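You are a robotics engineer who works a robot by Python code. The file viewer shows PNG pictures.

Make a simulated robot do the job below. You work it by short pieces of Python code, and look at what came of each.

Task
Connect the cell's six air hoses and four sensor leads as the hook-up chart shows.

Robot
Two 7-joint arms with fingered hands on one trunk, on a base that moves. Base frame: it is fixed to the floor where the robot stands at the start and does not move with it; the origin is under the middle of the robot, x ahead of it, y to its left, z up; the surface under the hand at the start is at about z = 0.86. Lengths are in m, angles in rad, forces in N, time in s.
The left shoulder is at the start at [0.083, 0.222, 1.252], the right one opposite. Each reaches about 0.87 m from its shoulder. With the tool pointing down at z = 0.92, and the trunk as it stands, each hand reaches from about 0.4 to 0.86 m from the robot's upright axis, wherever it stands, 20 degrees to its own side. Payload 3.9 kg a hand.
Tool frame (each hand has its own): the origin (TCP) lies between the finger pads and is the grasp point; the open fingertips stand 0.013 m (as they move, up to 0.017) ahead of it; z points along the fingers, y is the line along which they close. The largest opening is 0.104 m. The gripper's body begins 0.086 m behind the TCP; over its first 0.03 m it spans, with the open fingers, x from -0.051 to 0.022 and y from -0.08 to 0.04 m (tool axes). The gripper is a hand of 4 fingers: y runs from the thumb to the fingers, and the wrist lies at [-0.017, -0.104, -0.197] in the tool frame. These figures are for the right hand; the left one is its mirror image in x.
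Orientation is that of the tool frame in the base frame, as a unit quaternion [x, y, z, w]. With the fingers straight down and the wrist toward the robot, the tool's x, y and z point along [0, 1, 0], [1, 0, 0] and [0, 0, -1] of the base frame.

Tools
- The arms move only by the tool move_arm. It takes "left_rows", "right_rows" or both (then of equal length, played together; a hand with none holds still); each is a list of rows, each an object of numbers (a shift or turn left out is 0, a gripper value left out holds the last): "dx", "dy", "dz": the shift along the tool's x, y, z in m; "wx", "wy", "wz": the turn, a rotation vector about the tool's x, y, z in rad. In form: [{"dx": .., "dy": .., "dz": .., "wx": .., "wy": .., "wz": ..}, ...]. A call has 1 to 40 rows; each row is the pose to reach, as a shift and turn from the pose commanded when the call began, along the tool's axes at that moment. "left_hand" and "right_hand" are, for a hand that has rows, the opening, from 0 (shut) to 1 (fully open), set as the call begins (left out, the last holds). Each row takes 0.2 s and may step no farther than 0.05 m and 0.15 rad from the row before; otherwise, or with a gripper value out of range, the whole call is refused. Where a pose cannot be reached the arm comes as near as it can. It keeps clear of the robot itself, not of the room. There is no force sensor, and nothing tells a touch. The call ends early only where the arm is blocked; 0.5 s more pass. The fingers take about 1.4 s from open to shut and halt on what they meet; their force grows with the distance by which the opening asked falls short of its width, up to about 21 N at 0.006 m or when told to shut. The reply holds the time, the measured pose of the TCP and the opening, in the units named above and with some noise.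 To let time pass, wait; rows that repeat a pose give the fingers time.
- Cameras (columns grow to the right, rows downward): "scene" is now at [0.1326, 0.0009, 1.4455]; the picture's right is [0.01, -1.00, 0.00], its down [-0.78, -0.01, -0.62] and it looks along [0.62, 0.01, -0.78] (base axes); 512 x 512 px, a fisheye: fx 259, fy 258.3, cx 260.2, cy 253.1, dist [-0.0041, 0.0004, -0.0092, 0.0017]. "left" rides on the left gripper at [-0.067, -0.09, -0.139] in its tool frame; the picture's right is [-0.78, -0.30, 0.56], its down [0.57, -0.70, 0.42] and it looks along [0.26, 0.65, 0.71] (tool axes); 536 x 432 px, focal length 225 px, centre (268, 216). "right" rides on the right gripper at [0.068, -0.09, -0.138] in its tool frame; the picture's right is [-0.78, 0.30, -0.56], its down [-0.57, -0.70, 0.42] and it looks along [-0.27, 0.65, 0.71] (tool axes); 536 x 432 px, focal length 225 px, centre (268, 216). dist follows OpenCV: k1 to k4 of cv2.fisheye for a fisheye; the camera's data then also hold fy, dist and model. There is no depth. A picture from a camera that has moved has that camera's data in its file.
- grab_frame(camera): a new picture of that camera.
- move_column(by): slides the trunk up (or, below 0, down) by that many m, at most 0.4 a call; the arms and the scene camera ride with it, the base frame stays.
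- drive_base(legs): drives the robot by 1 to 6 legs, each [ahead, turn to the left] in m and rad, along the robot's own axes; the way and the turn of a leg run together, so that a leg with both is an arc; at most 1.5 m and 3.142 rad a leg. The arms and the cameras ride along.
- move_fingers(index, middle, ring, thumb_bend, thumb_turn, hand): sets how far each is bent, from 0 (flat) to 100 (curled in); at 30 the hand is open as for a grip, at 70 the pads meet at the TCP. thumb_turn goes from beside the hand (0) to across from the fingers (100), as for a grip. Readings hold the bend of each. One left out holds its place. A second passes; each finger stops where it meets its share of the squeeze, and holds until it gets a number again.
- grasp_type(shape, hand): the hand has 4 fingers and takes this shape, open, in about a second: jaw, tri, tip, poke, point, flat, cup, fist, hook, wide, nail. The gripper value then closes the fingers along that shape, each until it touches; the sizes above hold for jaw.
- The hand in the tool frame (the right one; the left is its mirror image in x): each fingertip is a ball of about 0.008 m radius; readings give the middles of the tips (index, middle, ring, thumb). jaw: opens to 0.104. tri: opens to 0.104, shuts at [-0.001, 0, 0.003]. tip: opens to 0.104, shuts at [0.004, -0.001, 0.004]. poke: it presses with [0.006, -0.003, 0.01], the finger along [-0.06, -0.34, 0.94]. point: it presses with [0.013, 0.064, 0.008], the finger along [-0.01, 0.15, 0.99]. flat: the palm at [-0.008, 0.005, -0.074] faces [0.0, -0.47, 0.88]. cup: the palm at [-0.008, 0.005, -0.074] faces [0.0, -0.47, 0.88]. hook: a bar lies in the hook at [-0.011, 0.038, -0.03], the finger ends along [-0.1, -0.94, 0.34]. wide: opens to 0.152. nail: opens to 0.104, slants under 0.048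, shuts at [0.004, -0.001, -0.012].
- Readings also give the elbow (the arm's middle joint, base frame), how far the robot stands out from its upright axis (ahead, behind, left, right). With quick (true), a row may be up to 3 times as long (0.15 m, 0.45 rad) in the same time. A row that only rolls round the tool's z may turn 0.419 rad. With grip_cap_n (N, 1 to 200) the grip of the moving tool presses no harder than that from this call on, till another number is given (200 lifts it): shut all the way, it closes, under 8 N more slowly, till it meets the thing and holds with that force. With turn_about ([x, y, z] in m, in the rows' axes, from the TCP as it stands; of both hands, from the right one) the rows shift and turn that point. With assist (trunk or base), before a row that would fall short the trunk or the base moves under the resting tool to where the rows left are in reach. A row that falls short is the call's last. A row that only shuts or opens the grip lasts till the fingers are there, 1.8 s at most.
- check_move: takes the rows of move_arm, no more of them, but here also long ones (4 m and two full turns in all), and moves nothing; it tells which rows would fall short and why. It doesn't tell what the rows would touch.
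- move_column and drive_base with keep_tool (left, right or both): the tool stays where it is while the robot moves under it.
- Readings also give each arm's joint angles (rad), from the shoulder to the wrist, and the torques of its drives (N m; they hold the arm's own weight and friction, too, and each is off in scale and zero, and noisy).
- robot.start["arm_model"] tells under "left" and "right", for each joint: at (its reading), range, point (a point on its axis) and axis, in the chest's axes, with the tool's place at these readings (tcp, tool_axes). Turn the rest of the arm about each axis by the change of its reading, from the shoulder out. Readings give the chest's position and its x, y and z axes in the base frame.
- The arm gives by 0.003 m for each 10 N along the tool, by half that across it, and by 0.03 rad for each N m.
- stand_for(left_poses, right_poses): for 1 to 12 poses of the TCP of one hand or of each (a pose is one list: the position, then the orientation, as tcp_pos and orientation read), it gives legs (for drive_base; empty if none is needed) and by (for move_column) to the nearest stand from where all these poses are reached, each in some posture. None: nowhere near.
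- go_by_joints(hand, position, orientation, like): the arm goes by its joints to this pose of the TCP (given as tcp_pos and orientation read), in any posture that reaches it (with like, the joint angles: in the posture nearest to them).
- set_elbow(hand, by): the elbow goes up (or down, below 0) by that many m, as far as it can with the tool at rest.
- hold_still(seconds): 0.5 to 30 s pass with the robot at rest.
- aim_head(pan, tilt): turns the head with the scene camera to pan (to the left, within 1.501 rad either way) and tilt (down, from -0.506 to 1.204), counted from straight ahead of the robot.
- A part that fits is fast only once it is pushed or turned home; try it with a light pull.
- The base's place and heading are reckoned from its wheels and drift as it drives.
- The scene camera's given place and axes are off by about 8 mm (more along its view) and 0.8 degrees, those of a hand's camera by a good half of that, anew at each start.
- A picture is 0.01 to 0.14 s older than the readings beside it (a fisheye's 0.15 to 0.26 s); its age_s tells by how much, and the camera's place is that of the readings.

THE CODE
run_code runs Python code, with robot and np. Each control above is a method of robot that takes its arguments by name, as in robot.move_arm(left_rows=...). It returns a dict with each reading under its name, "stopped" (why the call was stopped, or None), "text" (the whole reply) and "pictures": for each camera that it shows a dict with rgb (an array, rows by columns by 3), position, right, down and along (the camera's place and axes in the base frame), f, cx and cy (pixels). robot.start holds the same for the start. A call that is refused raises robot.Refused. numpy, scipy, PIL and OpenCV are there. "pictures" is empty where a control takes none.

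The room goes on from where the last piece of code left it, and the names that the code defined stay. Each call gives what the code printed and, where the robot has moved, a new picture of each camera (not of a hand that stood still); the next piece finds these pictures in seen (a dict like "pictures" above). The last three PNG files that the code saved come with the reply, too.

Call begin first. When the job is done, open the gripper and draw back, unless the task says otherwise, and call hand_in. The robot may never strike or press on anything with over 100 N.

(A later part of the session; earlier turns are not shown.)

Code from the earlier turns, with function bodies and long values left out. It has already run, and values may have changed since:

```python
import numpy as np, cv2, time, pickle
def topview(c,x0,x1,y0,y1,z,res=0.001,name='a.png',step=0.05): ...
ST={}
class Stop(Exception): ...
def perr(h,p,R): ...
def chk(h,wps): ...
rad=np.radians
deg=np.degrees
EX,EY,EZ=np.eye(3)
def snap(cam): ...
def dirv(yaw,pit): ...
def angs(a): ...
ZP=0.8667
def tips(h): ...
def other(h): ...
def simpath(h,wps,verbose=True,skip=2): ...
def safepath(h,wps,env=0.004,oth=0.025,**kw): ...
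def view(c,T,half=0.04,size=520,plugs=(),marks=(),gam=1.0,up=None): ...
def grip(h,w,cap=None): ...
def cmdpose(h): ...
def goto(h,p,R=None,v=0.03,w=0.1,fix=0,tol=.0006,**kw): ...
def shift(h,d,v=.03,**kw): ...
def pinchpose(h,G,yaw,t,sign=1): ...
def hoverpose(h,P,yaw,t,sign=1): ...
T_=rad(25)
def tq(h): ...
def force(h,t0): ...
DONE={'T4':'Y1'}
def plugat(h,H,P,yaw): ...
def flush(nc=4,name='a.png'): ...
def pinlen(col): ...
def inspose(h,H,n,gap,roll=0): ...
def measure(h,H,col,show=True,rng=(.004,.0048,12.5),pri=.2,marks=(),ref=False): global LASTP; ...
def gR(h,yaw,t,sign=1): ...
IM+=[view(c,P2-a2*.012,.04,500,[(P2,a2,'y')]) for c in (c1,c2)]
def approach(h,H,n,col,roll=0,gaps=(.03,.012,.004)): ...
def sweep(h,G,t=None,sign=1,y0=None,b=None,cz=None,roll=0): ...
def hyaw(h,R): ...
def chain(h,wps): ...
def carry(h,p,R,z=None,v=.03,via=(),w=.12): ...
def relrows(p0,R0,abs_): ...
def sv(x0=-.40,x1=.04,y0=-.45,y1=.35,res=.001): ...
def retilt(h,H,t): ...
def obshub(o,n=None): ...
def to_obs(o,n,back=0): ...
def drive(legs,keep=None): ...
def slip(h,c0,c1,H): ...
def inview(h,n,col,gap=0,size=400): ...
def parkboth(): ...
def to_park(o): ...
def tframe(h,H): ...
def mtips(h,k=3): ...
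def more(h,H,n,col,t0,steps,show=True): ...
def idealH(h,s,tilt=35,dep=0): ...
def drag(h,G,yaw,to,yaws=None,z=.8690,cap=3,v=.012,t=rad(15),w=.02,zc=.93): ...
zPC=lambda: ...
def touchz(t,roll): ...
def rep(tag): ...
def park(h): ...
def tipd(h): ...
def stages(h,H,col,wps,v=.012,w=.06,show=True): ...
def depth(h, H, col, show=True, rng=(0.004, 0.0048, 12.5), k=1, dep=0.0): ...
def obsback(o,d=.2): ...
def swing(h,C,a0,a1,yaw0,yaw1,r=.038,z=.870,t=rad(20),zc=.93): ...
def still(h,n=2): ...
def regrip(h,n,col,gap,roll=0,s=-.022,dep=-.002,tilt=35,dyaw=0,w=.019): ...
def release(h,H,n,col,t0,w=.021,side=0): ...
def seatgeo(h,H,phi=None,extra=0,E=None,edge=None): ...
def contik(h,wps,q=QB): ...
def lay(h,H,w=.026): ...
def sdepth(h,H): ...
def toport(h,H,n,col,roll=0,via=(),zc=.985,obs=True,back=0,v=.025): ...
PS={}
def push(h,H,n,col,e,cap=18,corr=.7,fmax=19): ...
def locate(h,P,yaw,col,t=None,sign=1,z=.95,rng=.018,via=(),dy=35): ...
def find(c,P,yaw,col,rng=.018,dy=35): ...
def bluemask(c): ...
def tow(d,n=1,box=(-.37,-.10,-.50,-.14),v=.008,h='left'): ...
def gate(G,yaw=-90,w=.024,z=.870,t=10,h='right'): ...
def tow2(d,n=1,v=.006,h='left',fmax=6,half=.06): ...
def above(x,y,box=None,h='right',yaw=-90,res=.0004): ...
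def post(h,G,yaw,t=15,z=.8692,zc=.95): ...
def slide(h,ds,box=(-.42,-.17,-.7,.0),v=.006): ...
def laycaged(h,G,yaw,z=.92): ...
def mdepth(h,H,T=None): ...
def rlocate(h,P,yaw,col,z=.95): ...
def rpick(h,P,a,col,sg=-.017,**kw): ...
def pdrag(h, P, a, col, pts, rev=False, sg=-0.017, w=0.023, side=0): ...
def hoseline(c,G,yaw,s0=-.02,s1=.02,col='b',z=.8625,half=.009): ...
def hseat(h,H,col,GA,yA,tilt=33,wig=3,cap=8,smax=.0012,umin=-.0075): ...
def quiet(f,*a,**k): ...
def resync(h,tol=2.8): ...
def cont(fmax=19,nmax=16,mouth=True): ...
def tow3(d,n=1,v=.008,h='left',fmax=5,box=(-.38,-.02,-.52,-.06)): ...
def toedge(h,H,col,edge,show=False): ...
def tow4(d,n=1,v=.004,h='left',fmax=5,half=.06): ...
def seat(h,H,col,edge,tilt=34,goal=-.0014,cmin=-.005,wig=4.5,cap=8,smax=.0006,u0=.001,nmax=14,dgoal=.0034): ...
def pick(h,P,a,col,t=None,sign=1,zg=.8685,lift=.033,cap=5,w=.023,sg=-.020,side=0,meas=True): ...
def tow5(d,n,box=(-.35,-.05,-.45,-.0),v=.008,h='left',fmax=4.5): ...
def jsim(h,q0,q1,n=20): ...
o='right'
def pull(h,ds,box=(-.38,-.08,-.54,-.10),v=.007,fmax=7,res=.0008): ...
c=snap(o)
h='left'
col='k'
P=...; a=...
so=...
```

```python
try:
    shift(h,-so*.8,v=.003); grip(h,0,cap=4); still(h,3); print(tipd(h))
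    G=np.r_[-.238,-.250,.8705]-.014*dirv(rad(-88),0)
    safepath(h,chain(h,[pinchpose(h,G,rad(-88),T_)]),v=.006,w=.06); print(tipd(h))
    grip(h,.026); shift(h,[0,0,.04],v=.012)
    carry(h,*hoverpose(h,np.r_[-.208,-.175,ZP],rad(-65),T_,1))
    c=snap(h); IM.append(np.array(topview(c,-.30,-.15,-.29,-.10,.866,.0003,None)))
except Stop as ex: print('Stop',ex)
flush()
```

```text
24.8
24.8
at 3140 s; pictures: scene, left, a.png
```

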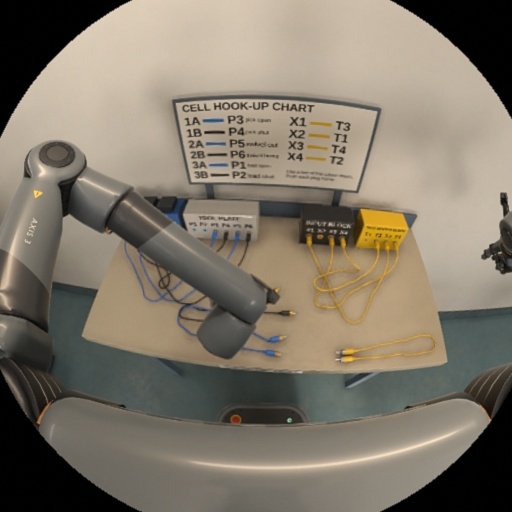

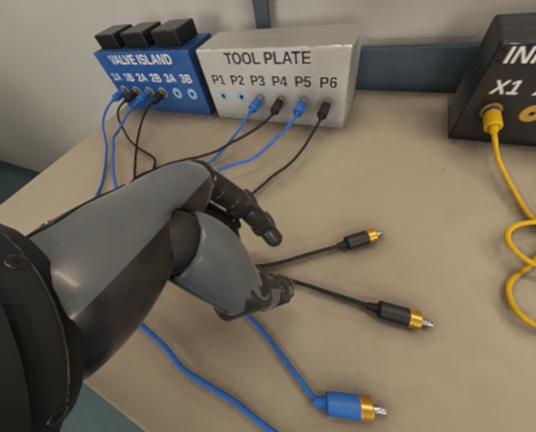

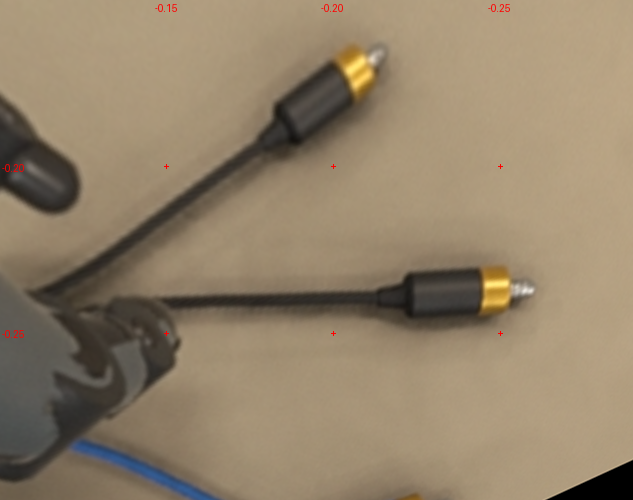

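```python
try:
    P,a,ok=locate(h,[-.170,-.209],rad(-53),col,z=None)
    if ok:
        H=pick(h,P,a,col,lift=.015,sg=-.0170); print(mdepth(h,H)[0]*1000)
except Stop as ex: print('Stop',ex)
sv(-.40,.04,-.40,.35)
flush()
```

```text
edge ds 0.3 dy 1.1 dyaw -2.9 score 0.83
located [-0.1711 -0.2075] yaw -53.4 coarse 0.137 fit 0.199 moved 0.5 mm
down 0 [ 0.5  1.2 -0.8] [ 1.4 -0.7 -5. ] closed 0.0037 26.3 -5.0 | 0.0064 23.2 -5.0 | 23.2 -4.4 | 24.6 -0.2 | 24.2 -0.5 | up 0.006 24.2
edge ds -0.6 dy -3.0 dyaw -3.6 score 0.79
off by height 3.5
8.455415382028024
at 3150 s; pictures: scene, left, a.png
```

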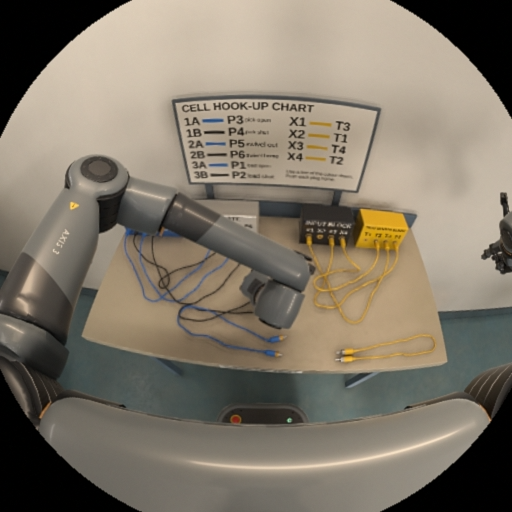

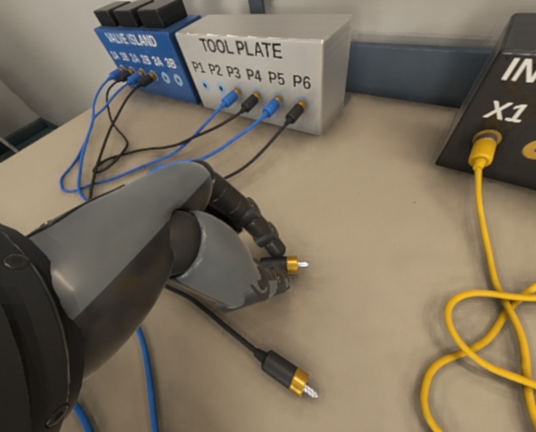

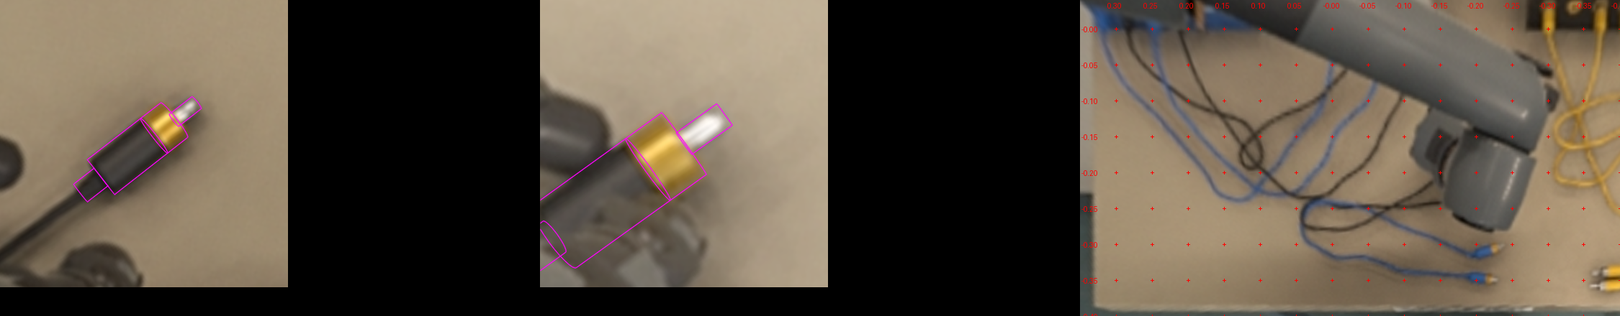

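```python
try:
    stages(h,H,col,[plugat(h,H,[-.145,-.15,.90],rad(-55)),plugat(h,H,[-.115,-.06,.935],rad(-72))],show=False)
    toedge(h,H,col,'Pf')
    print(ST['left_joint angles'])
except Stop as ex:
    print('Stop',ex)
sv(-.40,.04,-.40,.35)
flush()
```

```text
at [-0.156 -0.132  0.905] tips 25.2 0.0052 [-0.18  0.39  0.99]
 at [-0.12  -0.039  0.94 ] tips 25.2 0.0051 [-0.54  0.39  0.98]
 at [-0.1    0.025  0.95 ] tips 25.2 0.0051 [-0.07 -0.22  0.96]
 at [-0.06   0.025  0.99 ] tips 23.0 0.0051 [-0.54  1.37  0.85]
 at [-0.017  0.025  0.989] tips 24.8 0.0051 [-0.74  1.13  0.86]
refine left ['3B', 'P1', 'P2'] [ 0.6  0.9  0.7  0.4 -0.9  0.6] res 0.05
[0.206, 0.935, -0.382, 1.709, -2.751, 0.148, -1.866]
at 3161 s; pictures: scene, left, a.png
```

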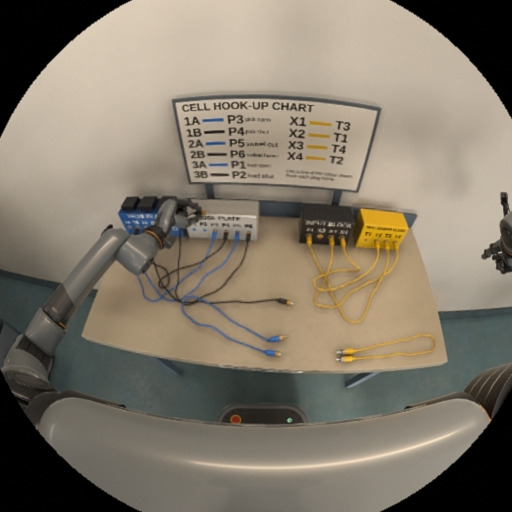

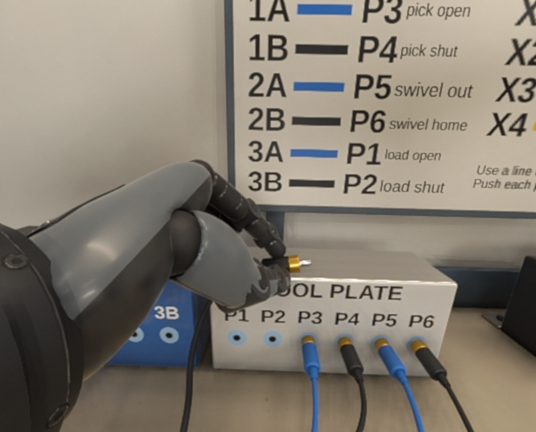

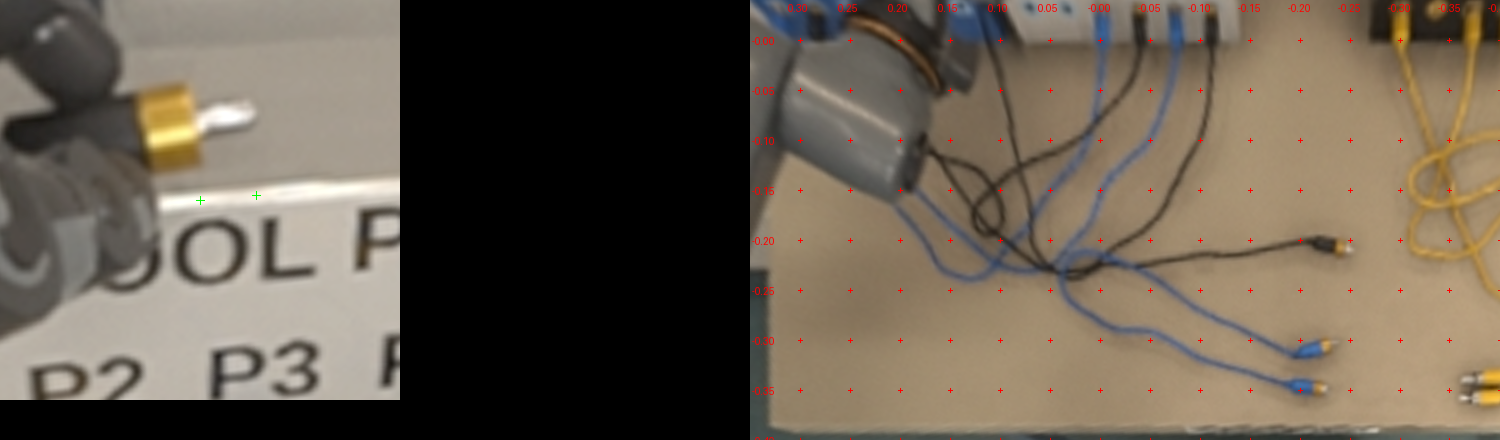

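```python
try:
    H=measure(h,H,col,show=False)
    H,dep=seat(h,H,col,'Pf',u0=.001)
    print(ST['left_joint angles'])
except Stop as ex:
    print('Stop',ex)
flush()
```

```text
edge ds 1.4 dy 0.3 dyaw 2.6 score 0.79
  free 8.4/7.9 [ 0.6 -0.   0.4]
  free 6.4/6.9 [ 1.4 -0.   1.1]
off 3.9
  cmd 1.0 at 5.8 lat [-0. -0. -0.] F 7.5 slip -1.6 -0.6 net -2.9 (0.98) 20.3 depth 10.2
  cmd 1.0 at 3.1 lat [ 0.4 -0.   0.3] F 4.5 slip -2.0 0.1 net -1.8 (0.96) 23.4 depth 4.3
  cmd 0.4 at 1.8 lat [ 1.  -0.   0.8] F 1.7 slip -2.5 -0.2 net -1.8 (0.95) 24.9 depth 7.0
  cmd -0.2 at 0.9 lat [ 1.2 -0.   0.9] F 3.3 slip -3.0 -0.2 net -2.0 (0.94) 24.9 depth 7.7
  cmd -0.6 at 0.2 lat [ 0.6 -0.   0.5] F 1.6 slip -3.7 0.8 net -0.8 (0.95) 25.9 depth 4.0
  cmd -1.0 at -0.6 lat [-0.  0. -0.] F 0.6 slip -3.7 1.2 net -0.2 (0.95) 25.9 depth 3.4
  cmd -1.4 at -0.5 lat [-0.4  0.  -0.3] F 1.1 slip -4.0 3.0 net 1.5 (0.00) 26.8 depth 1.3
edge ds 2.5 dy 1.1 dyaw 7.2 score 0.87
seated 25.6 0.0043 depth -1.5
[0.185, 0.873, -0.391, 1.6, -2.128, 0.051, -2.587]
at 3186 s; pictures: scene, a.png
```

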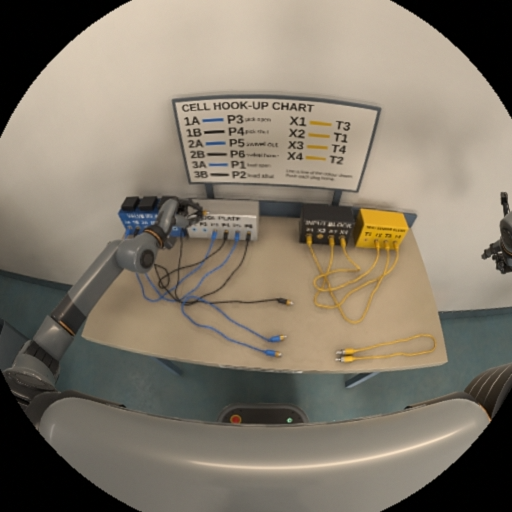

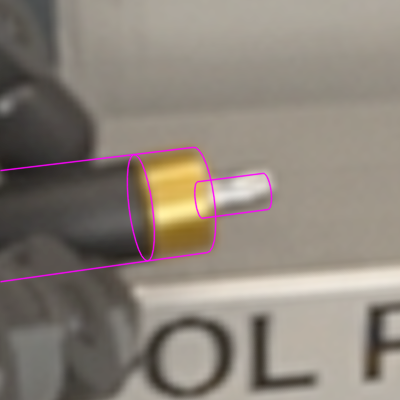

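```python
try:
    p0,R0=cmdpose(h)
    safepath(h,chain(h,[(np.r_[p0[0]-.08,p0[1],max(p0[2],.96)],R0)]),v=.025); print(ST['left_joint angles'])
    safepath(h,chain(h,[([-.13,.02,.98],gR(h,rad(-60),T_))]),v=.025); print(ST['left_joint angles'],tipd(h))
    H=measure(h,H,col); print(mdepth(h,H)[0]*1000)
except Stop as ex:
    print('Stop',ex)
flush()
```

```text
[-0.12, 0.852, -0.213, 1.857, -2.176, 0.082, -2.63]
[0.152, 0.709, -0.169, 2.142, -2.791, 1.499, -1.738] 24.8
edge ds -0.3 dy -1.8 dyaw 4.3 score 0.88
2.906947661359395
at 3191 s; pictures: scene, left, a.png
```

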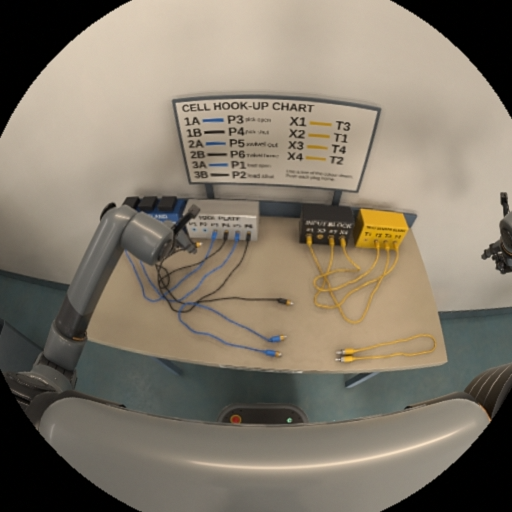

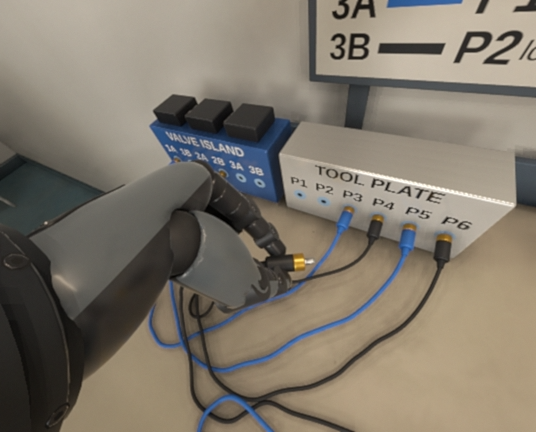

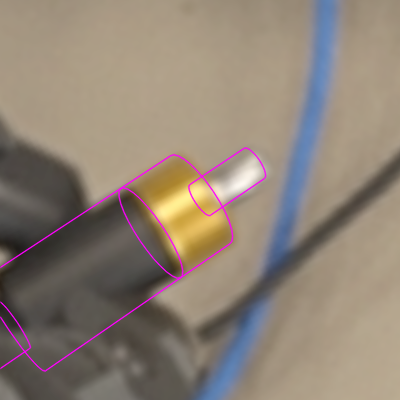

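```python
n='P2'; roll=rad(0)
try:
    H=toport(h,H,n,col,roll=roll,zc=.96)
    resync(h); dep=sdepth(h,H)
except Stop as ex:
    print('Stop',ex)
flush()
```

```text
posture differs [ 0.04  1.55 -0.63  1.83  0.53  1.2   0.24] [1.3, 1.709, -2.114, 1.897, 0.815, 1.408, -0.016]
ref 2 None [ 0.5 -0.2 -0.  -0.2 -0.3 -0.5] | edge ds 0.3 dy 1.0 dyaw -7.1 score 0.85
stereo dz 2.6 dpitch 6.9  scores 0.64 0.67
   tip-port mm [-51.   -4.4   3.5] angles [-10.4   6.7] lag [ 2.2 -0.5  1.3]
ref 2 0.91 [-0.2  0.6 -0.6 -0.3  0.1 -0.5] | edge ds 0.0 dy -0.1 dyaw -0.7 score 0.77
stereo dz -1.4 dpitch 2.5  scores 0.56 0.58
   tip-port mm [-41.6   0.4  -1.6] angles [-0.7  2.4] lag [-0.3  0.1  0.3]
DEPTH 1.7 side 0.8 s -20.5 tilt 29 tips 25.7
DEPTH 1.7 side 0.8 s -20.5 tilt 29 tips 25.7
at 3206 s; pictures: scene, right, left, a.png
```

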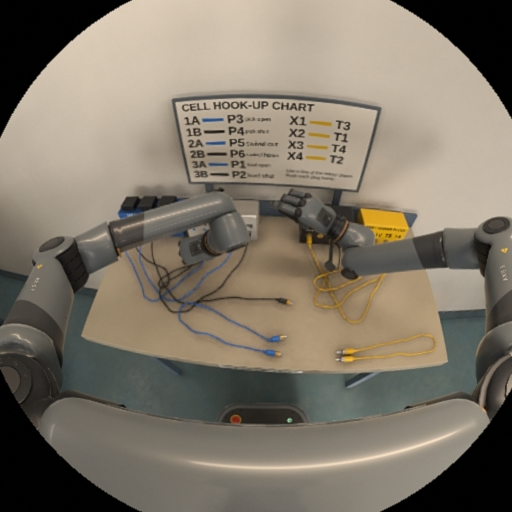

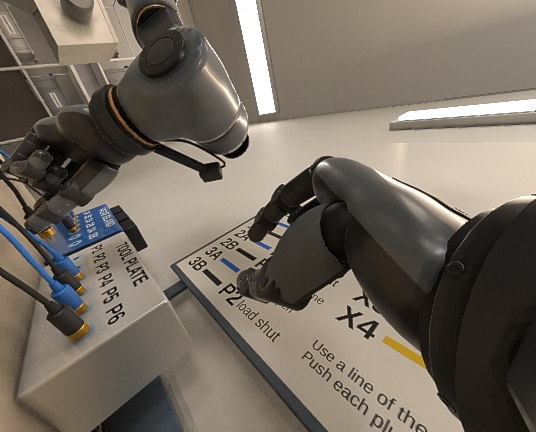

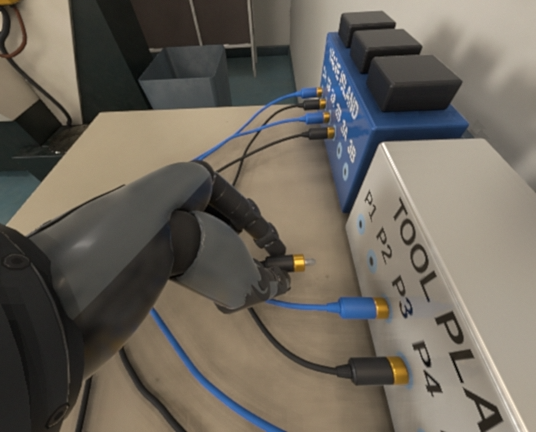

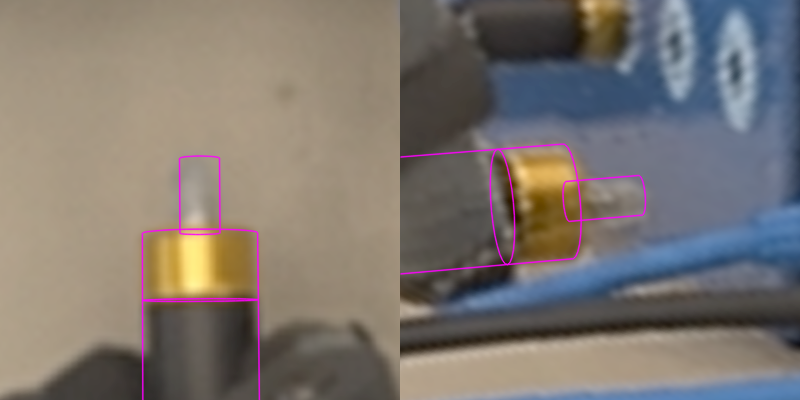

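```python
try:
    grip(h,0,cap=10.5); t0=tq(h)
    H,e=approach(h,H,n,col,roll=roll); sdepth(h,H); print(force(h,t0))
except Stop as ex:
    print('Stop',ex)
flush()
```

```text
ref 2 0.89 [-0.5  0.4 -0.3  0.  -0.1 -0.2] | edge ds 0.3 dy -0.1 dyaw 1.4 score 0.78
stereo dz -0.6 dpitch -1.8  scores 0.57 0.56
   tip-port mm [-30.3   0.3   0.1] angles [ 1.8 -1.8] lag [ 0.1  0.7 -1. ]
ref 1 0.87 [-0.7  0.8  0.3  0.5  0.3  0.3] | edge ds 0.2 dy 0.1 dyaw 0.1 score 0.74
stereo dz -0.4 dpitch -0.7  scores 0.53 0.52
   tip-port mm [-9.9  0.8 -1.6] angles [-1.  -0.8] lag [-1.9  0.3  0.5]
ref 1 0.81 [-0.9  0.4 -0.   0.2  0.5  0.3] | edge ds 0.1 dy -0.0 dyaw 0.8 score 0.72
stereo dz -0.5 dpitch -0.6  scores 0.50 0.45
   tip-port mm [-5.4  0.  -0.5] angles [-0.5 -1. ] lag [-1.6 -0.   0.1]
DEPTH 0.2 side 1.4 s -20.5 tilt 31 tips 24.8
[ 0.4  0.3 -0.4]
at 3211 s; pictures: scene, left, a.png
```

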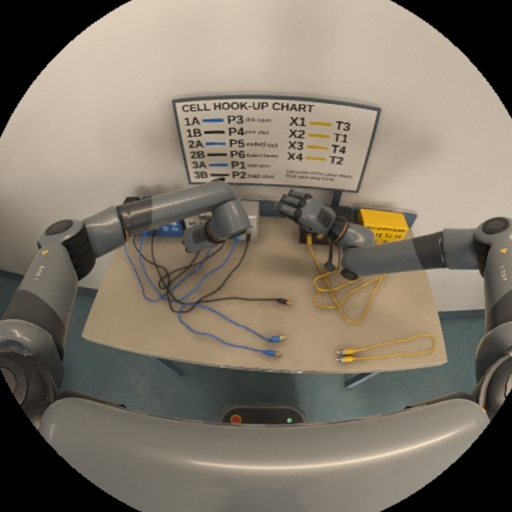

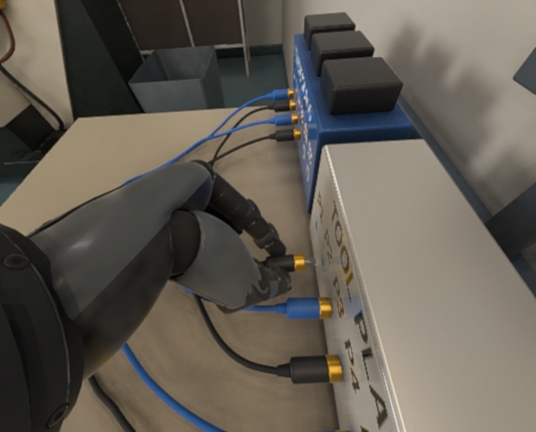

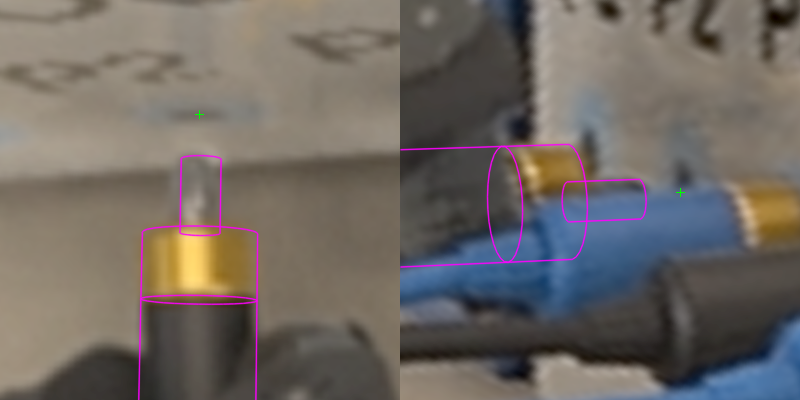

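```python
e=np.array([e[0],e[1],-.001]); PS['F']=0
try:
    home,t0=push(h,H,n,col,e,cap=17,fmax=9)
    print(home)
except Stop as ex:
    print('Stop',ex)
flush()
```

```text
gap 9.4 side 0.4 dy 0.0 slip 0.2 (1.00) lag [ 0.3 -0.9  0.4] F [ 0.9 -0.2 -0. ] 25.2
 gap 8.6 side -0.1 dy 0.0 slip 1.2 (0.99) lag [ 1.4 -0.8  0.8] F [ 1.6 -0.9  0.1] 22.9
 gap 7.0 side -0.9 dy 0.0 slip 1.5 (0.99) lag [ 2.6 -0.4  1.5] F [ 4.3 -1.3  0.4] 22.6
 gap 4.2 side -0.9 dy 0.2 slip 1.9 (0.99) lag [ 1.6  0.8 -0.4] F [ 6.4 -1.6 -0.2] 22.7
 gap 5.0 side 0.5 dy 0.3 slip 2.3 (0.99) lag [ 4.3 -1.1  0.9] F [ 8. -2. -0.] 22.9
 gap 3.5 side -0.2 dy -0.6 slip 2.3 (0.98) lag [ 5.2 -0.3 -0.2] F [11.5 -1.5 -0.3] 22.9
False
at 3217 s; pictures: scene, left, a.png
```

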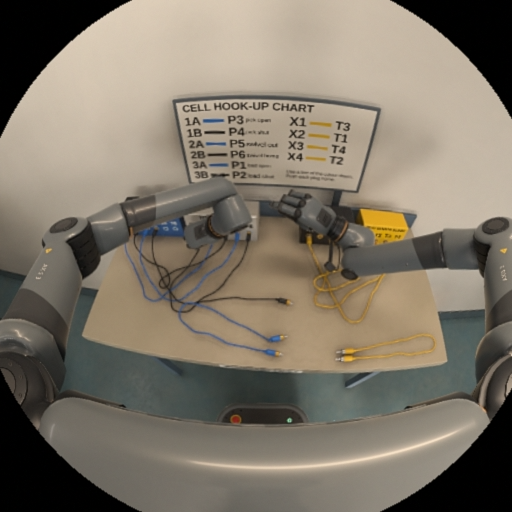

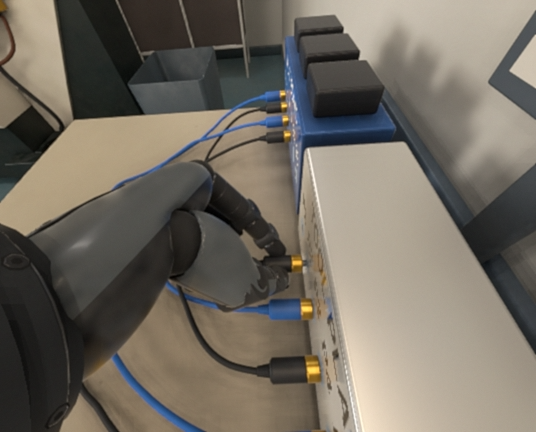

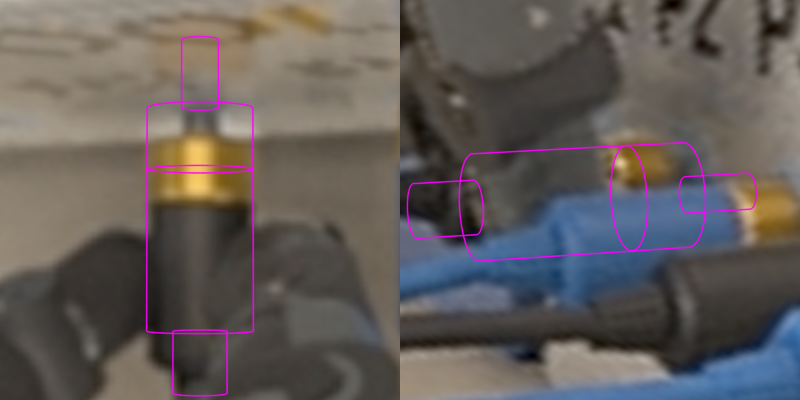

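```python
try:
    home,t0=cont(17); print(home)
except Stop as ex:
    print('Stop',ex)
flush()
```

```text
gap 0.2 side -0.7 dy -0.9 slip 1.8 (0.99) lag [4.7 0.2 0.6] F [ 9.6 -2.1 -0.4] 23.0
 gap -0.2 side -0.6 dy -0.9 slip 1.9 (0.99) lag [ 6.4 -0.   0.8] F [13.4 -1.8 -0.4] 23.0
 gap 0.1 side 0.0 dy -0.9 slip 2.5 (0.98) lag [ 8.3 -0.9  0.5] F [15.4 -1.4  2.1] 23.0
True
at 3220 s; pictures: scene, left, a.png
```

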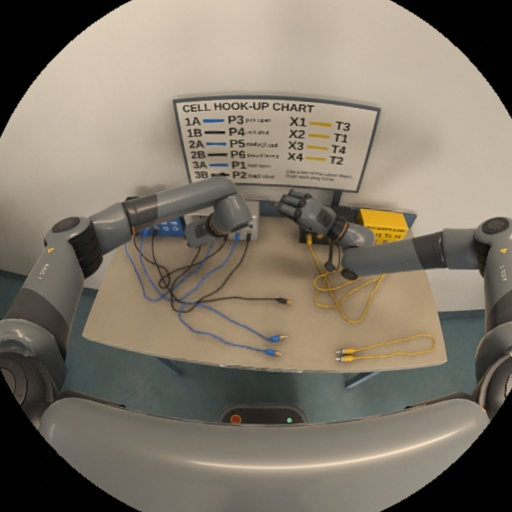

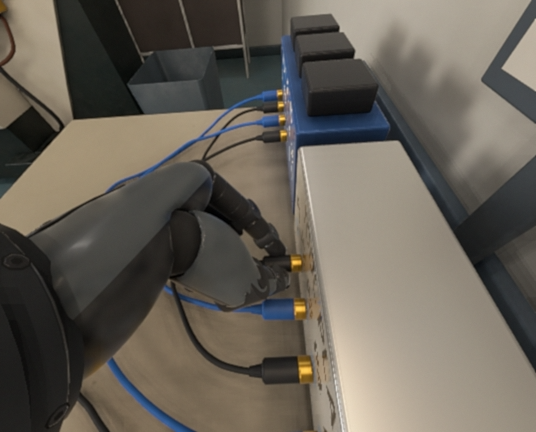

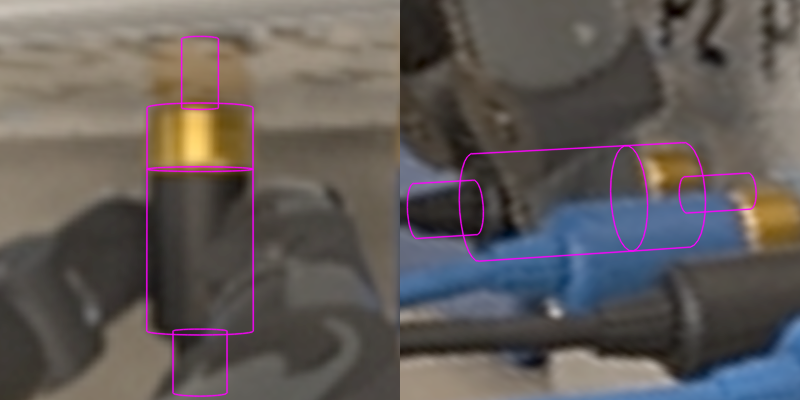

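```python
try:
    release(h,H,n,col,t0,w=.019); DONE[n]='K2'
    shift(h,[0,0,.04]); carry(h,*park(h),z=1.0); to_park(other(h))
except Stop as ex:
    print('Stop',ex)
sv(-.40,.04,-.40,.35,.0008)
flush()
```

```text
pull F [-7.   0.2  2.1] from [ 1.6 -1.3  0.6] moved -1.7
at 3241 s; pictures: scene, right, left, a.png
```

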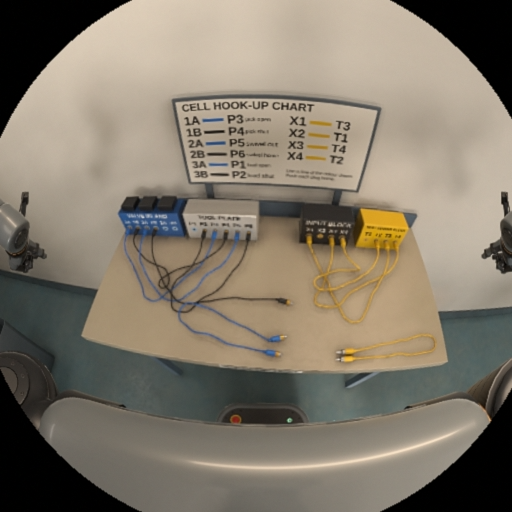

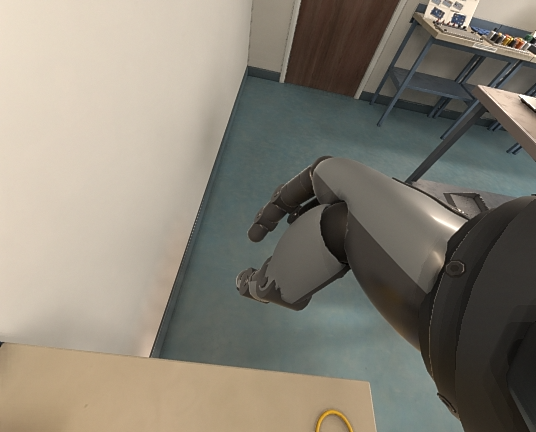

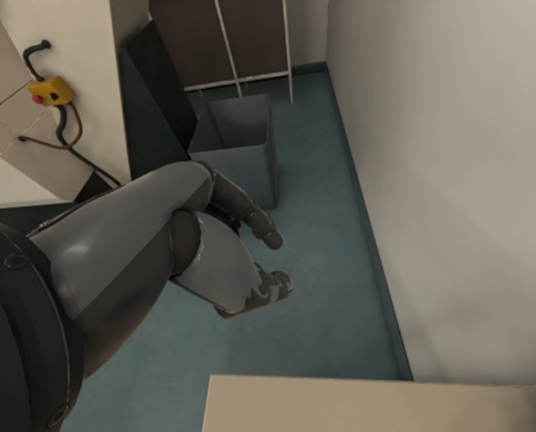

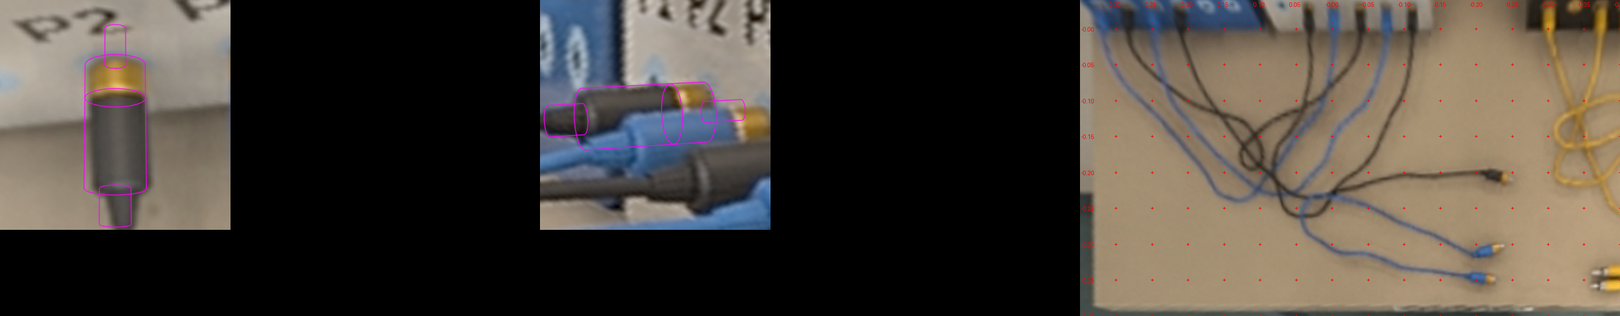

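```python
h='left'; col='b'
try:
    grip(h,.026)
    carry(h,*pinchpose(h,np.array([-.27,.10,.94]),rad(-10),T_),z=.99)
    c=snap(h); IM.append(np.array(topview(c,-.33,-.13,-.12,.13,.866,.0003,None)))
    print(sweep(h,[-.305,-.232])); print(sweep(h,[-.348,-.222]))
except Stop as ex:
    print('Stop',ex)
flush()
```

```text
-100:0.16 -80:0.44 -60:0.46 -40:0.42 -20:0.37 0:0.34 20:0.33 40:0.35 60:0.39 80:0.45 100:0.56 120:0.71 140:0.90 160:0.72 180:0.42 200:0.33
-100:0.16 -80:0.36 -60:0.38 -40:0.36 -20:0.33 0:0.32 20:0.34 40:0.38 60:0.45 80:0.53 100:0.64 120:0.79 140:0.89 160:0.64 180:0.33 200:0.31
at 3245 s; pictures: scene, left, a.png
```

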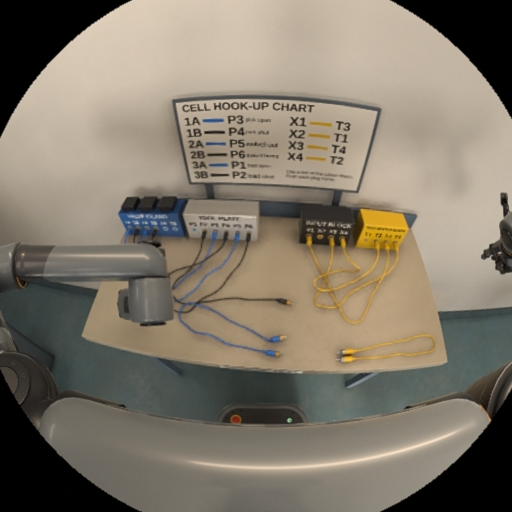

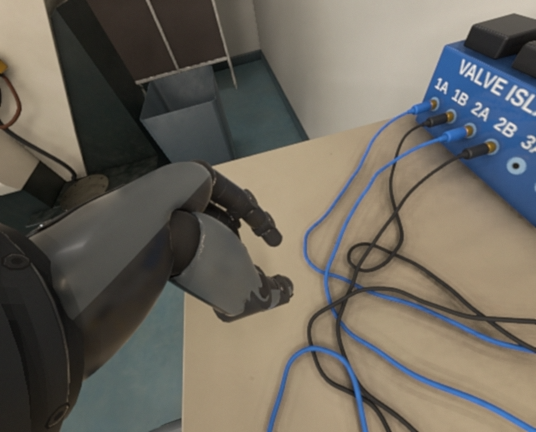

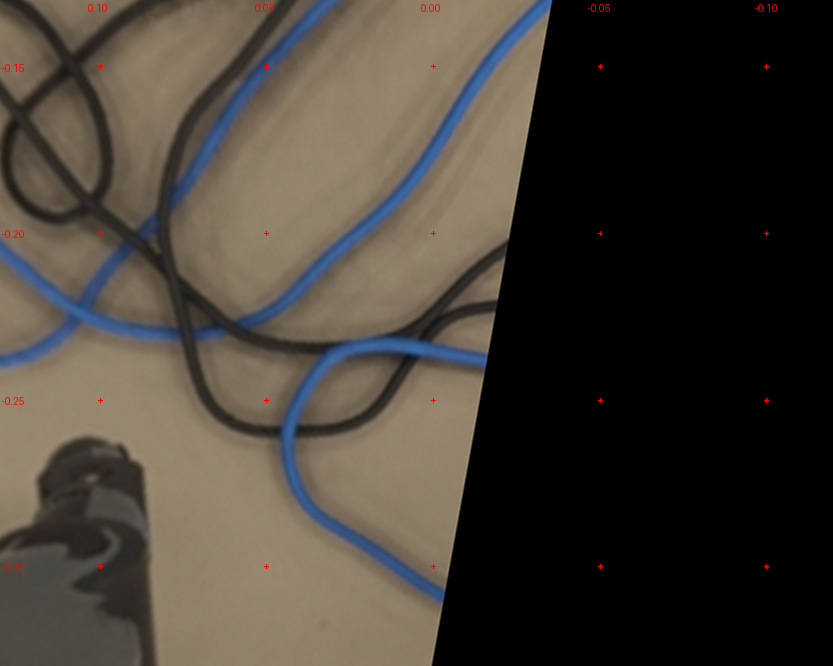

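```python
try:
    P,a,ok=locate(h,[-.303,-.232],rad(-72),col,z=.96,via=[pinchpose(h,np.array([-.27,-.10,.96]),rad(-25),T_)])
    if ok:
        H=pick(h,P,a,col,lift=.015,sg=-.0170,w=.025); print(mdepth(h,H)[0]*1000)
except Stop as ex: print('Stop',ex)
flush()
```

```text
located [-0.3053 -0.2284] yaw -74.2 coarse 0.091 fit 0.122 moved 1.3 mm
down 0 [-0.2 -0.6 -0.9] [ 0.4  0.1 -2.6] closed 0.0036 27.0 -3.1 | 0.0064 24.9 -3.3 | 25.4 -2.5 | 25.4 0.1 | 25.4 -0.4 | up 0.0083 25.4
edge ds -0.2 dy -0.7 dyaw -0.9 score 0.73
off by height 3.4
6.715944145426177
at 3258 s; pictures: scene, left, a.png
```

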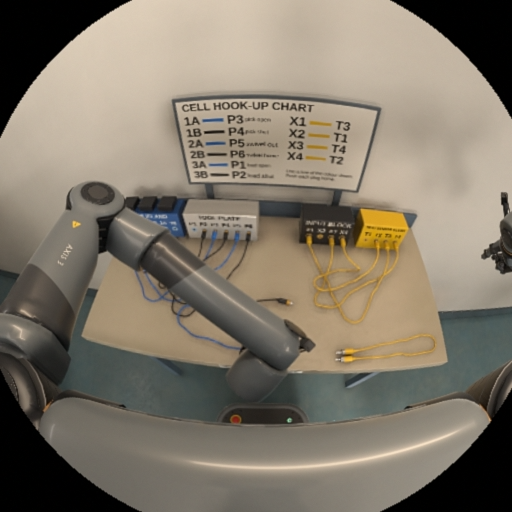

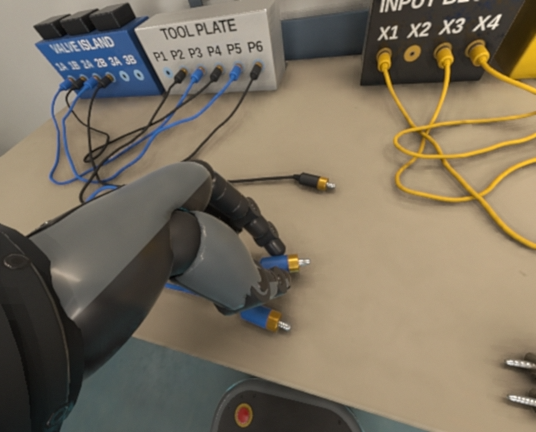

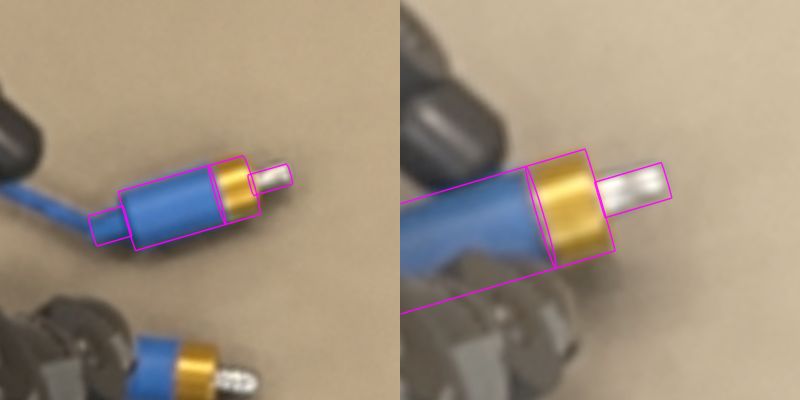

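```python
try:
    stages(h,H,col,[plugat(h,H,[-.235,-.225,.90],rad(-70)),plugat(h,H,[-.15,-.17,.915],rad(-60))],show=False)
    sv(-.40,.04,-.40,.35,.0012)
    stages(h,H,col,[plugat(h,H,[-.11,-.07,.938],rad(-72))],show=False)
    toedge(h,H,col,'Pf')
    print(ST['left_joint angles'])
except Stop as ex:
    print('Stop',ex)
sv(-.40,.04,-.40,.35,.0012)
flush()
```

```text
at [-0.242 -0.204  0.905] tips 25.4 0.0083 [ 0.08 -0.14  0.98]
 at [-0.16  -0.151  0.92 ] tips 25.4 0.0083 [ 0.13 -0.28  0.97]
 at [-0.116 -0.049  0.943] tips 25.4 0.0083 [-0.06 -0.26  0.96]
 at [-0.1    0.025  0.95 ] tips 25.4 0.0083 [-0.04 -0.19  0.96]
 at [-0.06   0.025  0.99 ] tips 24.8 0.0052 [-0.58  0.82  0.86]
 at [-0.018  0.025  0.989] tips 24.8 0.0052 [-0.79  0.77  0.88]
refine left ['3B'] [ 0.3 -0.3  0.1 -0.2 -0.2 -0.3] res 0.01
[0.241, 0.984, -0.429, 1.709, -2.77, 0.138, -1.822]
at 3272 s; pictures: scene, left, a.png
```

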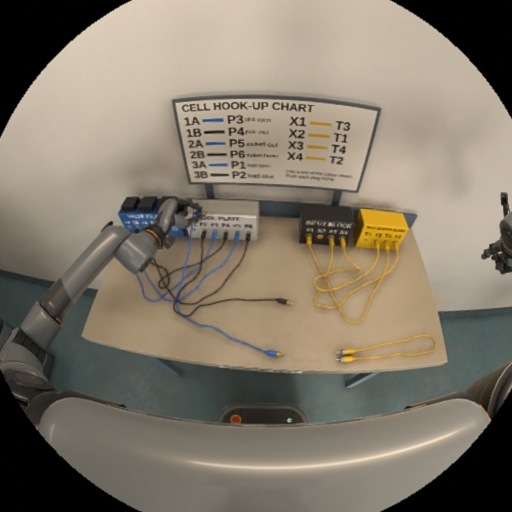

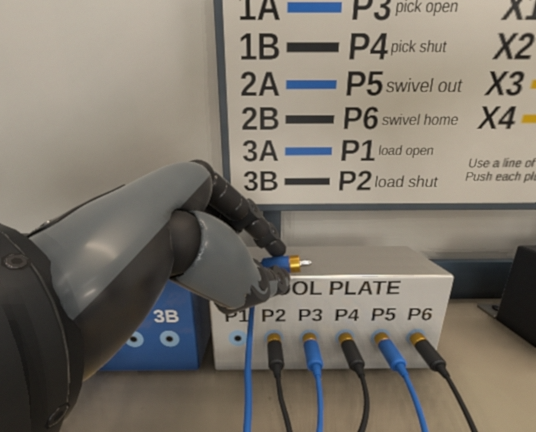

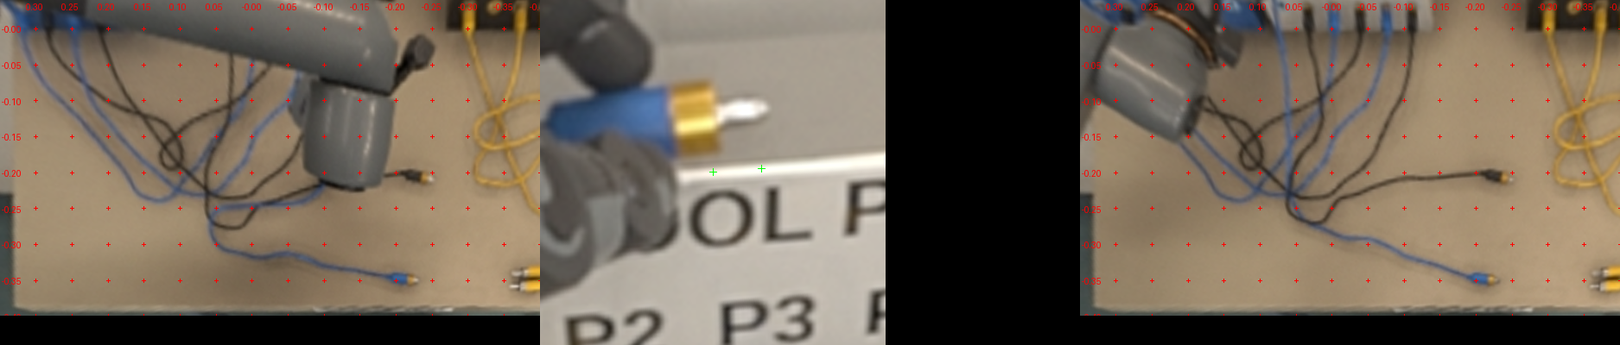

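```python
try:
    H=measure(h,H,col,show=False)
    H,dep=seat(h,H,col,'Pf',u0=.001)
    print(ST['left_joint angles'])
except Stop as ex:
    print('Stop',ex)
flush()
```

```text
edge ds 0.8 dy -1.8 dyaw 4.6 score 0.75
  free 6.1/6.4 [-0.1 -0.  -0.1]
  free 5.8/5.4 [-0.1 -0.  -0.1]
off 2.4
  cmd 1.0 at 2.7 lat [-0.5 -0.  -0.4] F 0.0 slip -0.6 1.9 net 0.5 (0.97) 26.5 depth 5.4
  cmd 0.4 at 0.1 lat [-0.1 -0.  -0.1] F 1.7 slip -1.3 2.7 net 1.1 (0.97) 28.2 depth 1.2
edge ds 1.5 dy 0.6 dyaw 0.2 score 0.77
seated 25.0 0.0056 depth 5.2
[0.288, 1.009, -0.536, 1.59, -2.135, 0.0, -2.47]
at 3288 s; pictures: scene, left, a.png
```

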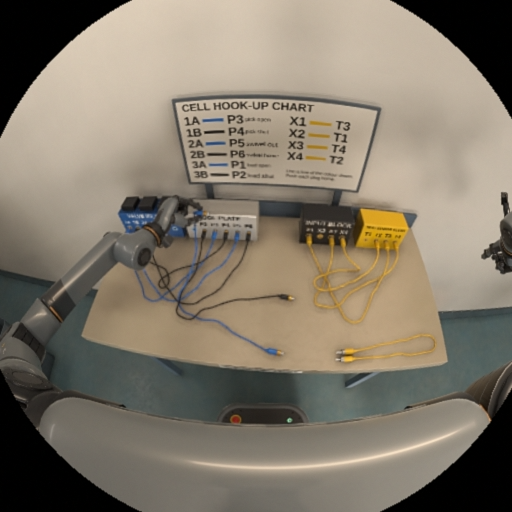

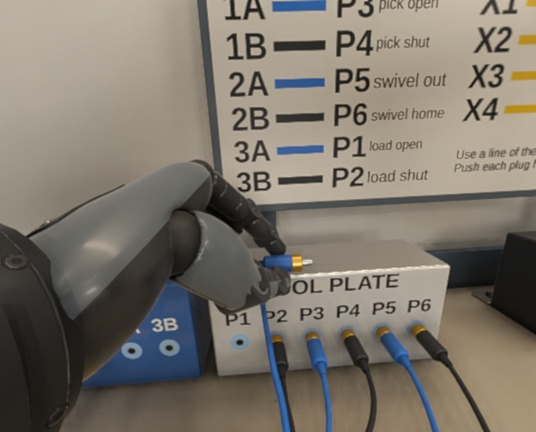

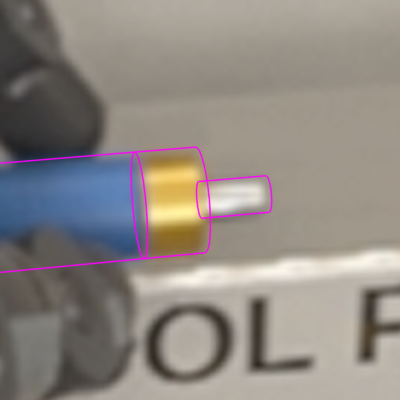

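```python
try:
    H=measure(h,H,col,show=False); print(mdepth(h,H)[0]*1000,tipd(h))
    H,dep=seat(h,H,col,'Pf',u0=.0005,dgoal=.002,smax=.0012)
    print(ST['left_joint angles'])
except Stop as ex:
    print('Stop',ex)
flush()
```

```text
edge ds 0.2 dy -0.1 dyaw 0.1 score 0.80
5.3700905594458535 25.0
  free 4.7/6.1 [ 0.6 -0.   0.4]
  free 6.2/5.1 [ 0.3 -0.   0.2]
off 2.1
  cmd 0.5 at 0.9 lat [ 0.7 -0.   0.5] F 3.0 slip -1.0 0.2 net -1.6 (0.99) 26.8 depth 2.9
  cmd 0.1 at 1.6 lat [-0.4 -0.  -0.3] F 3.0 slip -1.5 0.1 net -1.7 (0.99) 26.8 depth 1.6
  cmd -0.5 at 1.4 lat [ 0.7 -0.   0.5] F 2.5 slip -2.3 0.5 net -1.2 (0.99) 26.1 depth 1.7
  cmd -1.1 at 0.1 lat [-0.1 -0.  -0.1] F 4.1 slip -3.3 0.9 net -1.0 (0.99) 26.1 depth 0.9
edge ds 2.0 dy -5.0 dyaw -8.8 score 0.75
seated 25.0 0.0022 depth 6.3
[0.363, 1.082, -0.723, 1.564, -1.716, -0.136, -2.8]
at 3306 s; pictures: scene, left, a.png
```

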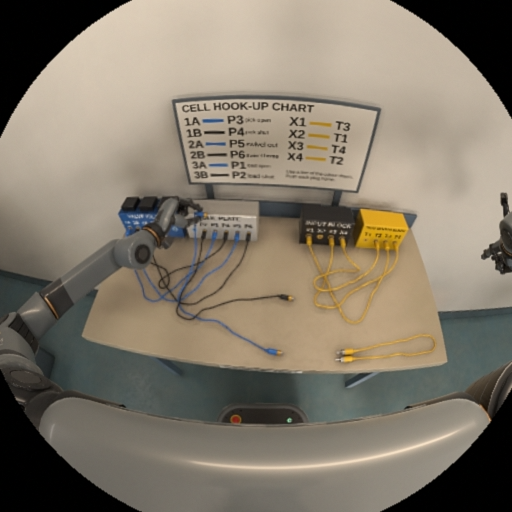

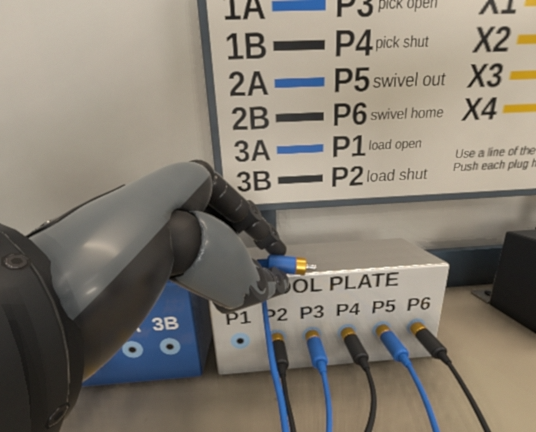

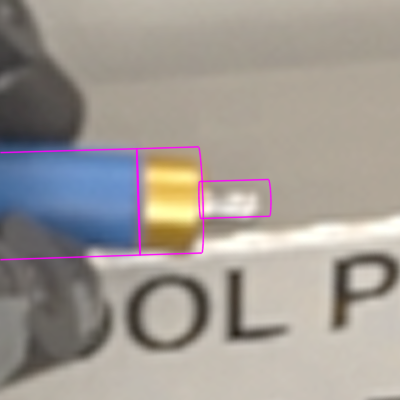

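```python
p0,R0=cmdpose(h); n='3A'; roll=rad(-10)
print(np.round(H[0]*1000,1),np.round(H[1],3),np.round(tips(h),4))
p,R=inspose(h,H,n,pinlen(col)+.05,roll)
for nm,via in (('a',[([-.13,.02,.98],gR(h,rad(-60),T_))]),('b',[([-.11,.06,.98],gR(h,rad(-80),T_))]),('c',[([-.11,.10,.98],gR(h,rad(-40),T_))])):
    wps=chain(h,[(np.r_[p0[0]-.08,p0[1],p0[2]],R0)]+via+[(np.r_[-.11,p[1],.96],R),(p,R),inspose(h,H,n,0,roll)])
    print(nm,chk(h,wps).split('\n')[0][:220]); simpath(h,wps)
```

```text
[-20.1 -12.1  14.7] [-0.806 -0.361  0.47 ] [[-0.007   0.0086  0.0048]
 [ 0.0014 -0.0149  0.0032]]
a every row is in reach
sim left: env 0.006 other 0.536 jmar 0.03 err 0.0076 [ 1.21  0.8  -1.52  1.21 -2.4   1.59 -0.28]
b every row is in reach
sim left: env 0.006 other 0.558 jmar 0.03 err 0.0006 [ 1.2   0.81 -1.5   1.21 -2.42  1.6  -0.28]
c left hand would fall short: row 3, 4, 5, 6, 7 (row 3: joint 5 at its end (1 is at the shoulder); short by 0.019 m and 0.297 rad; another posture of the arm reaches the last pose; with assist the robot looks for a place f
sim left: env 0.006 other 0.558 jmar 0.03 err 0.0434 [ 1.21  0.81 -1.51  1.21 -2.41  1.59 -0.28]
at 3306 s; pictures: scene
```

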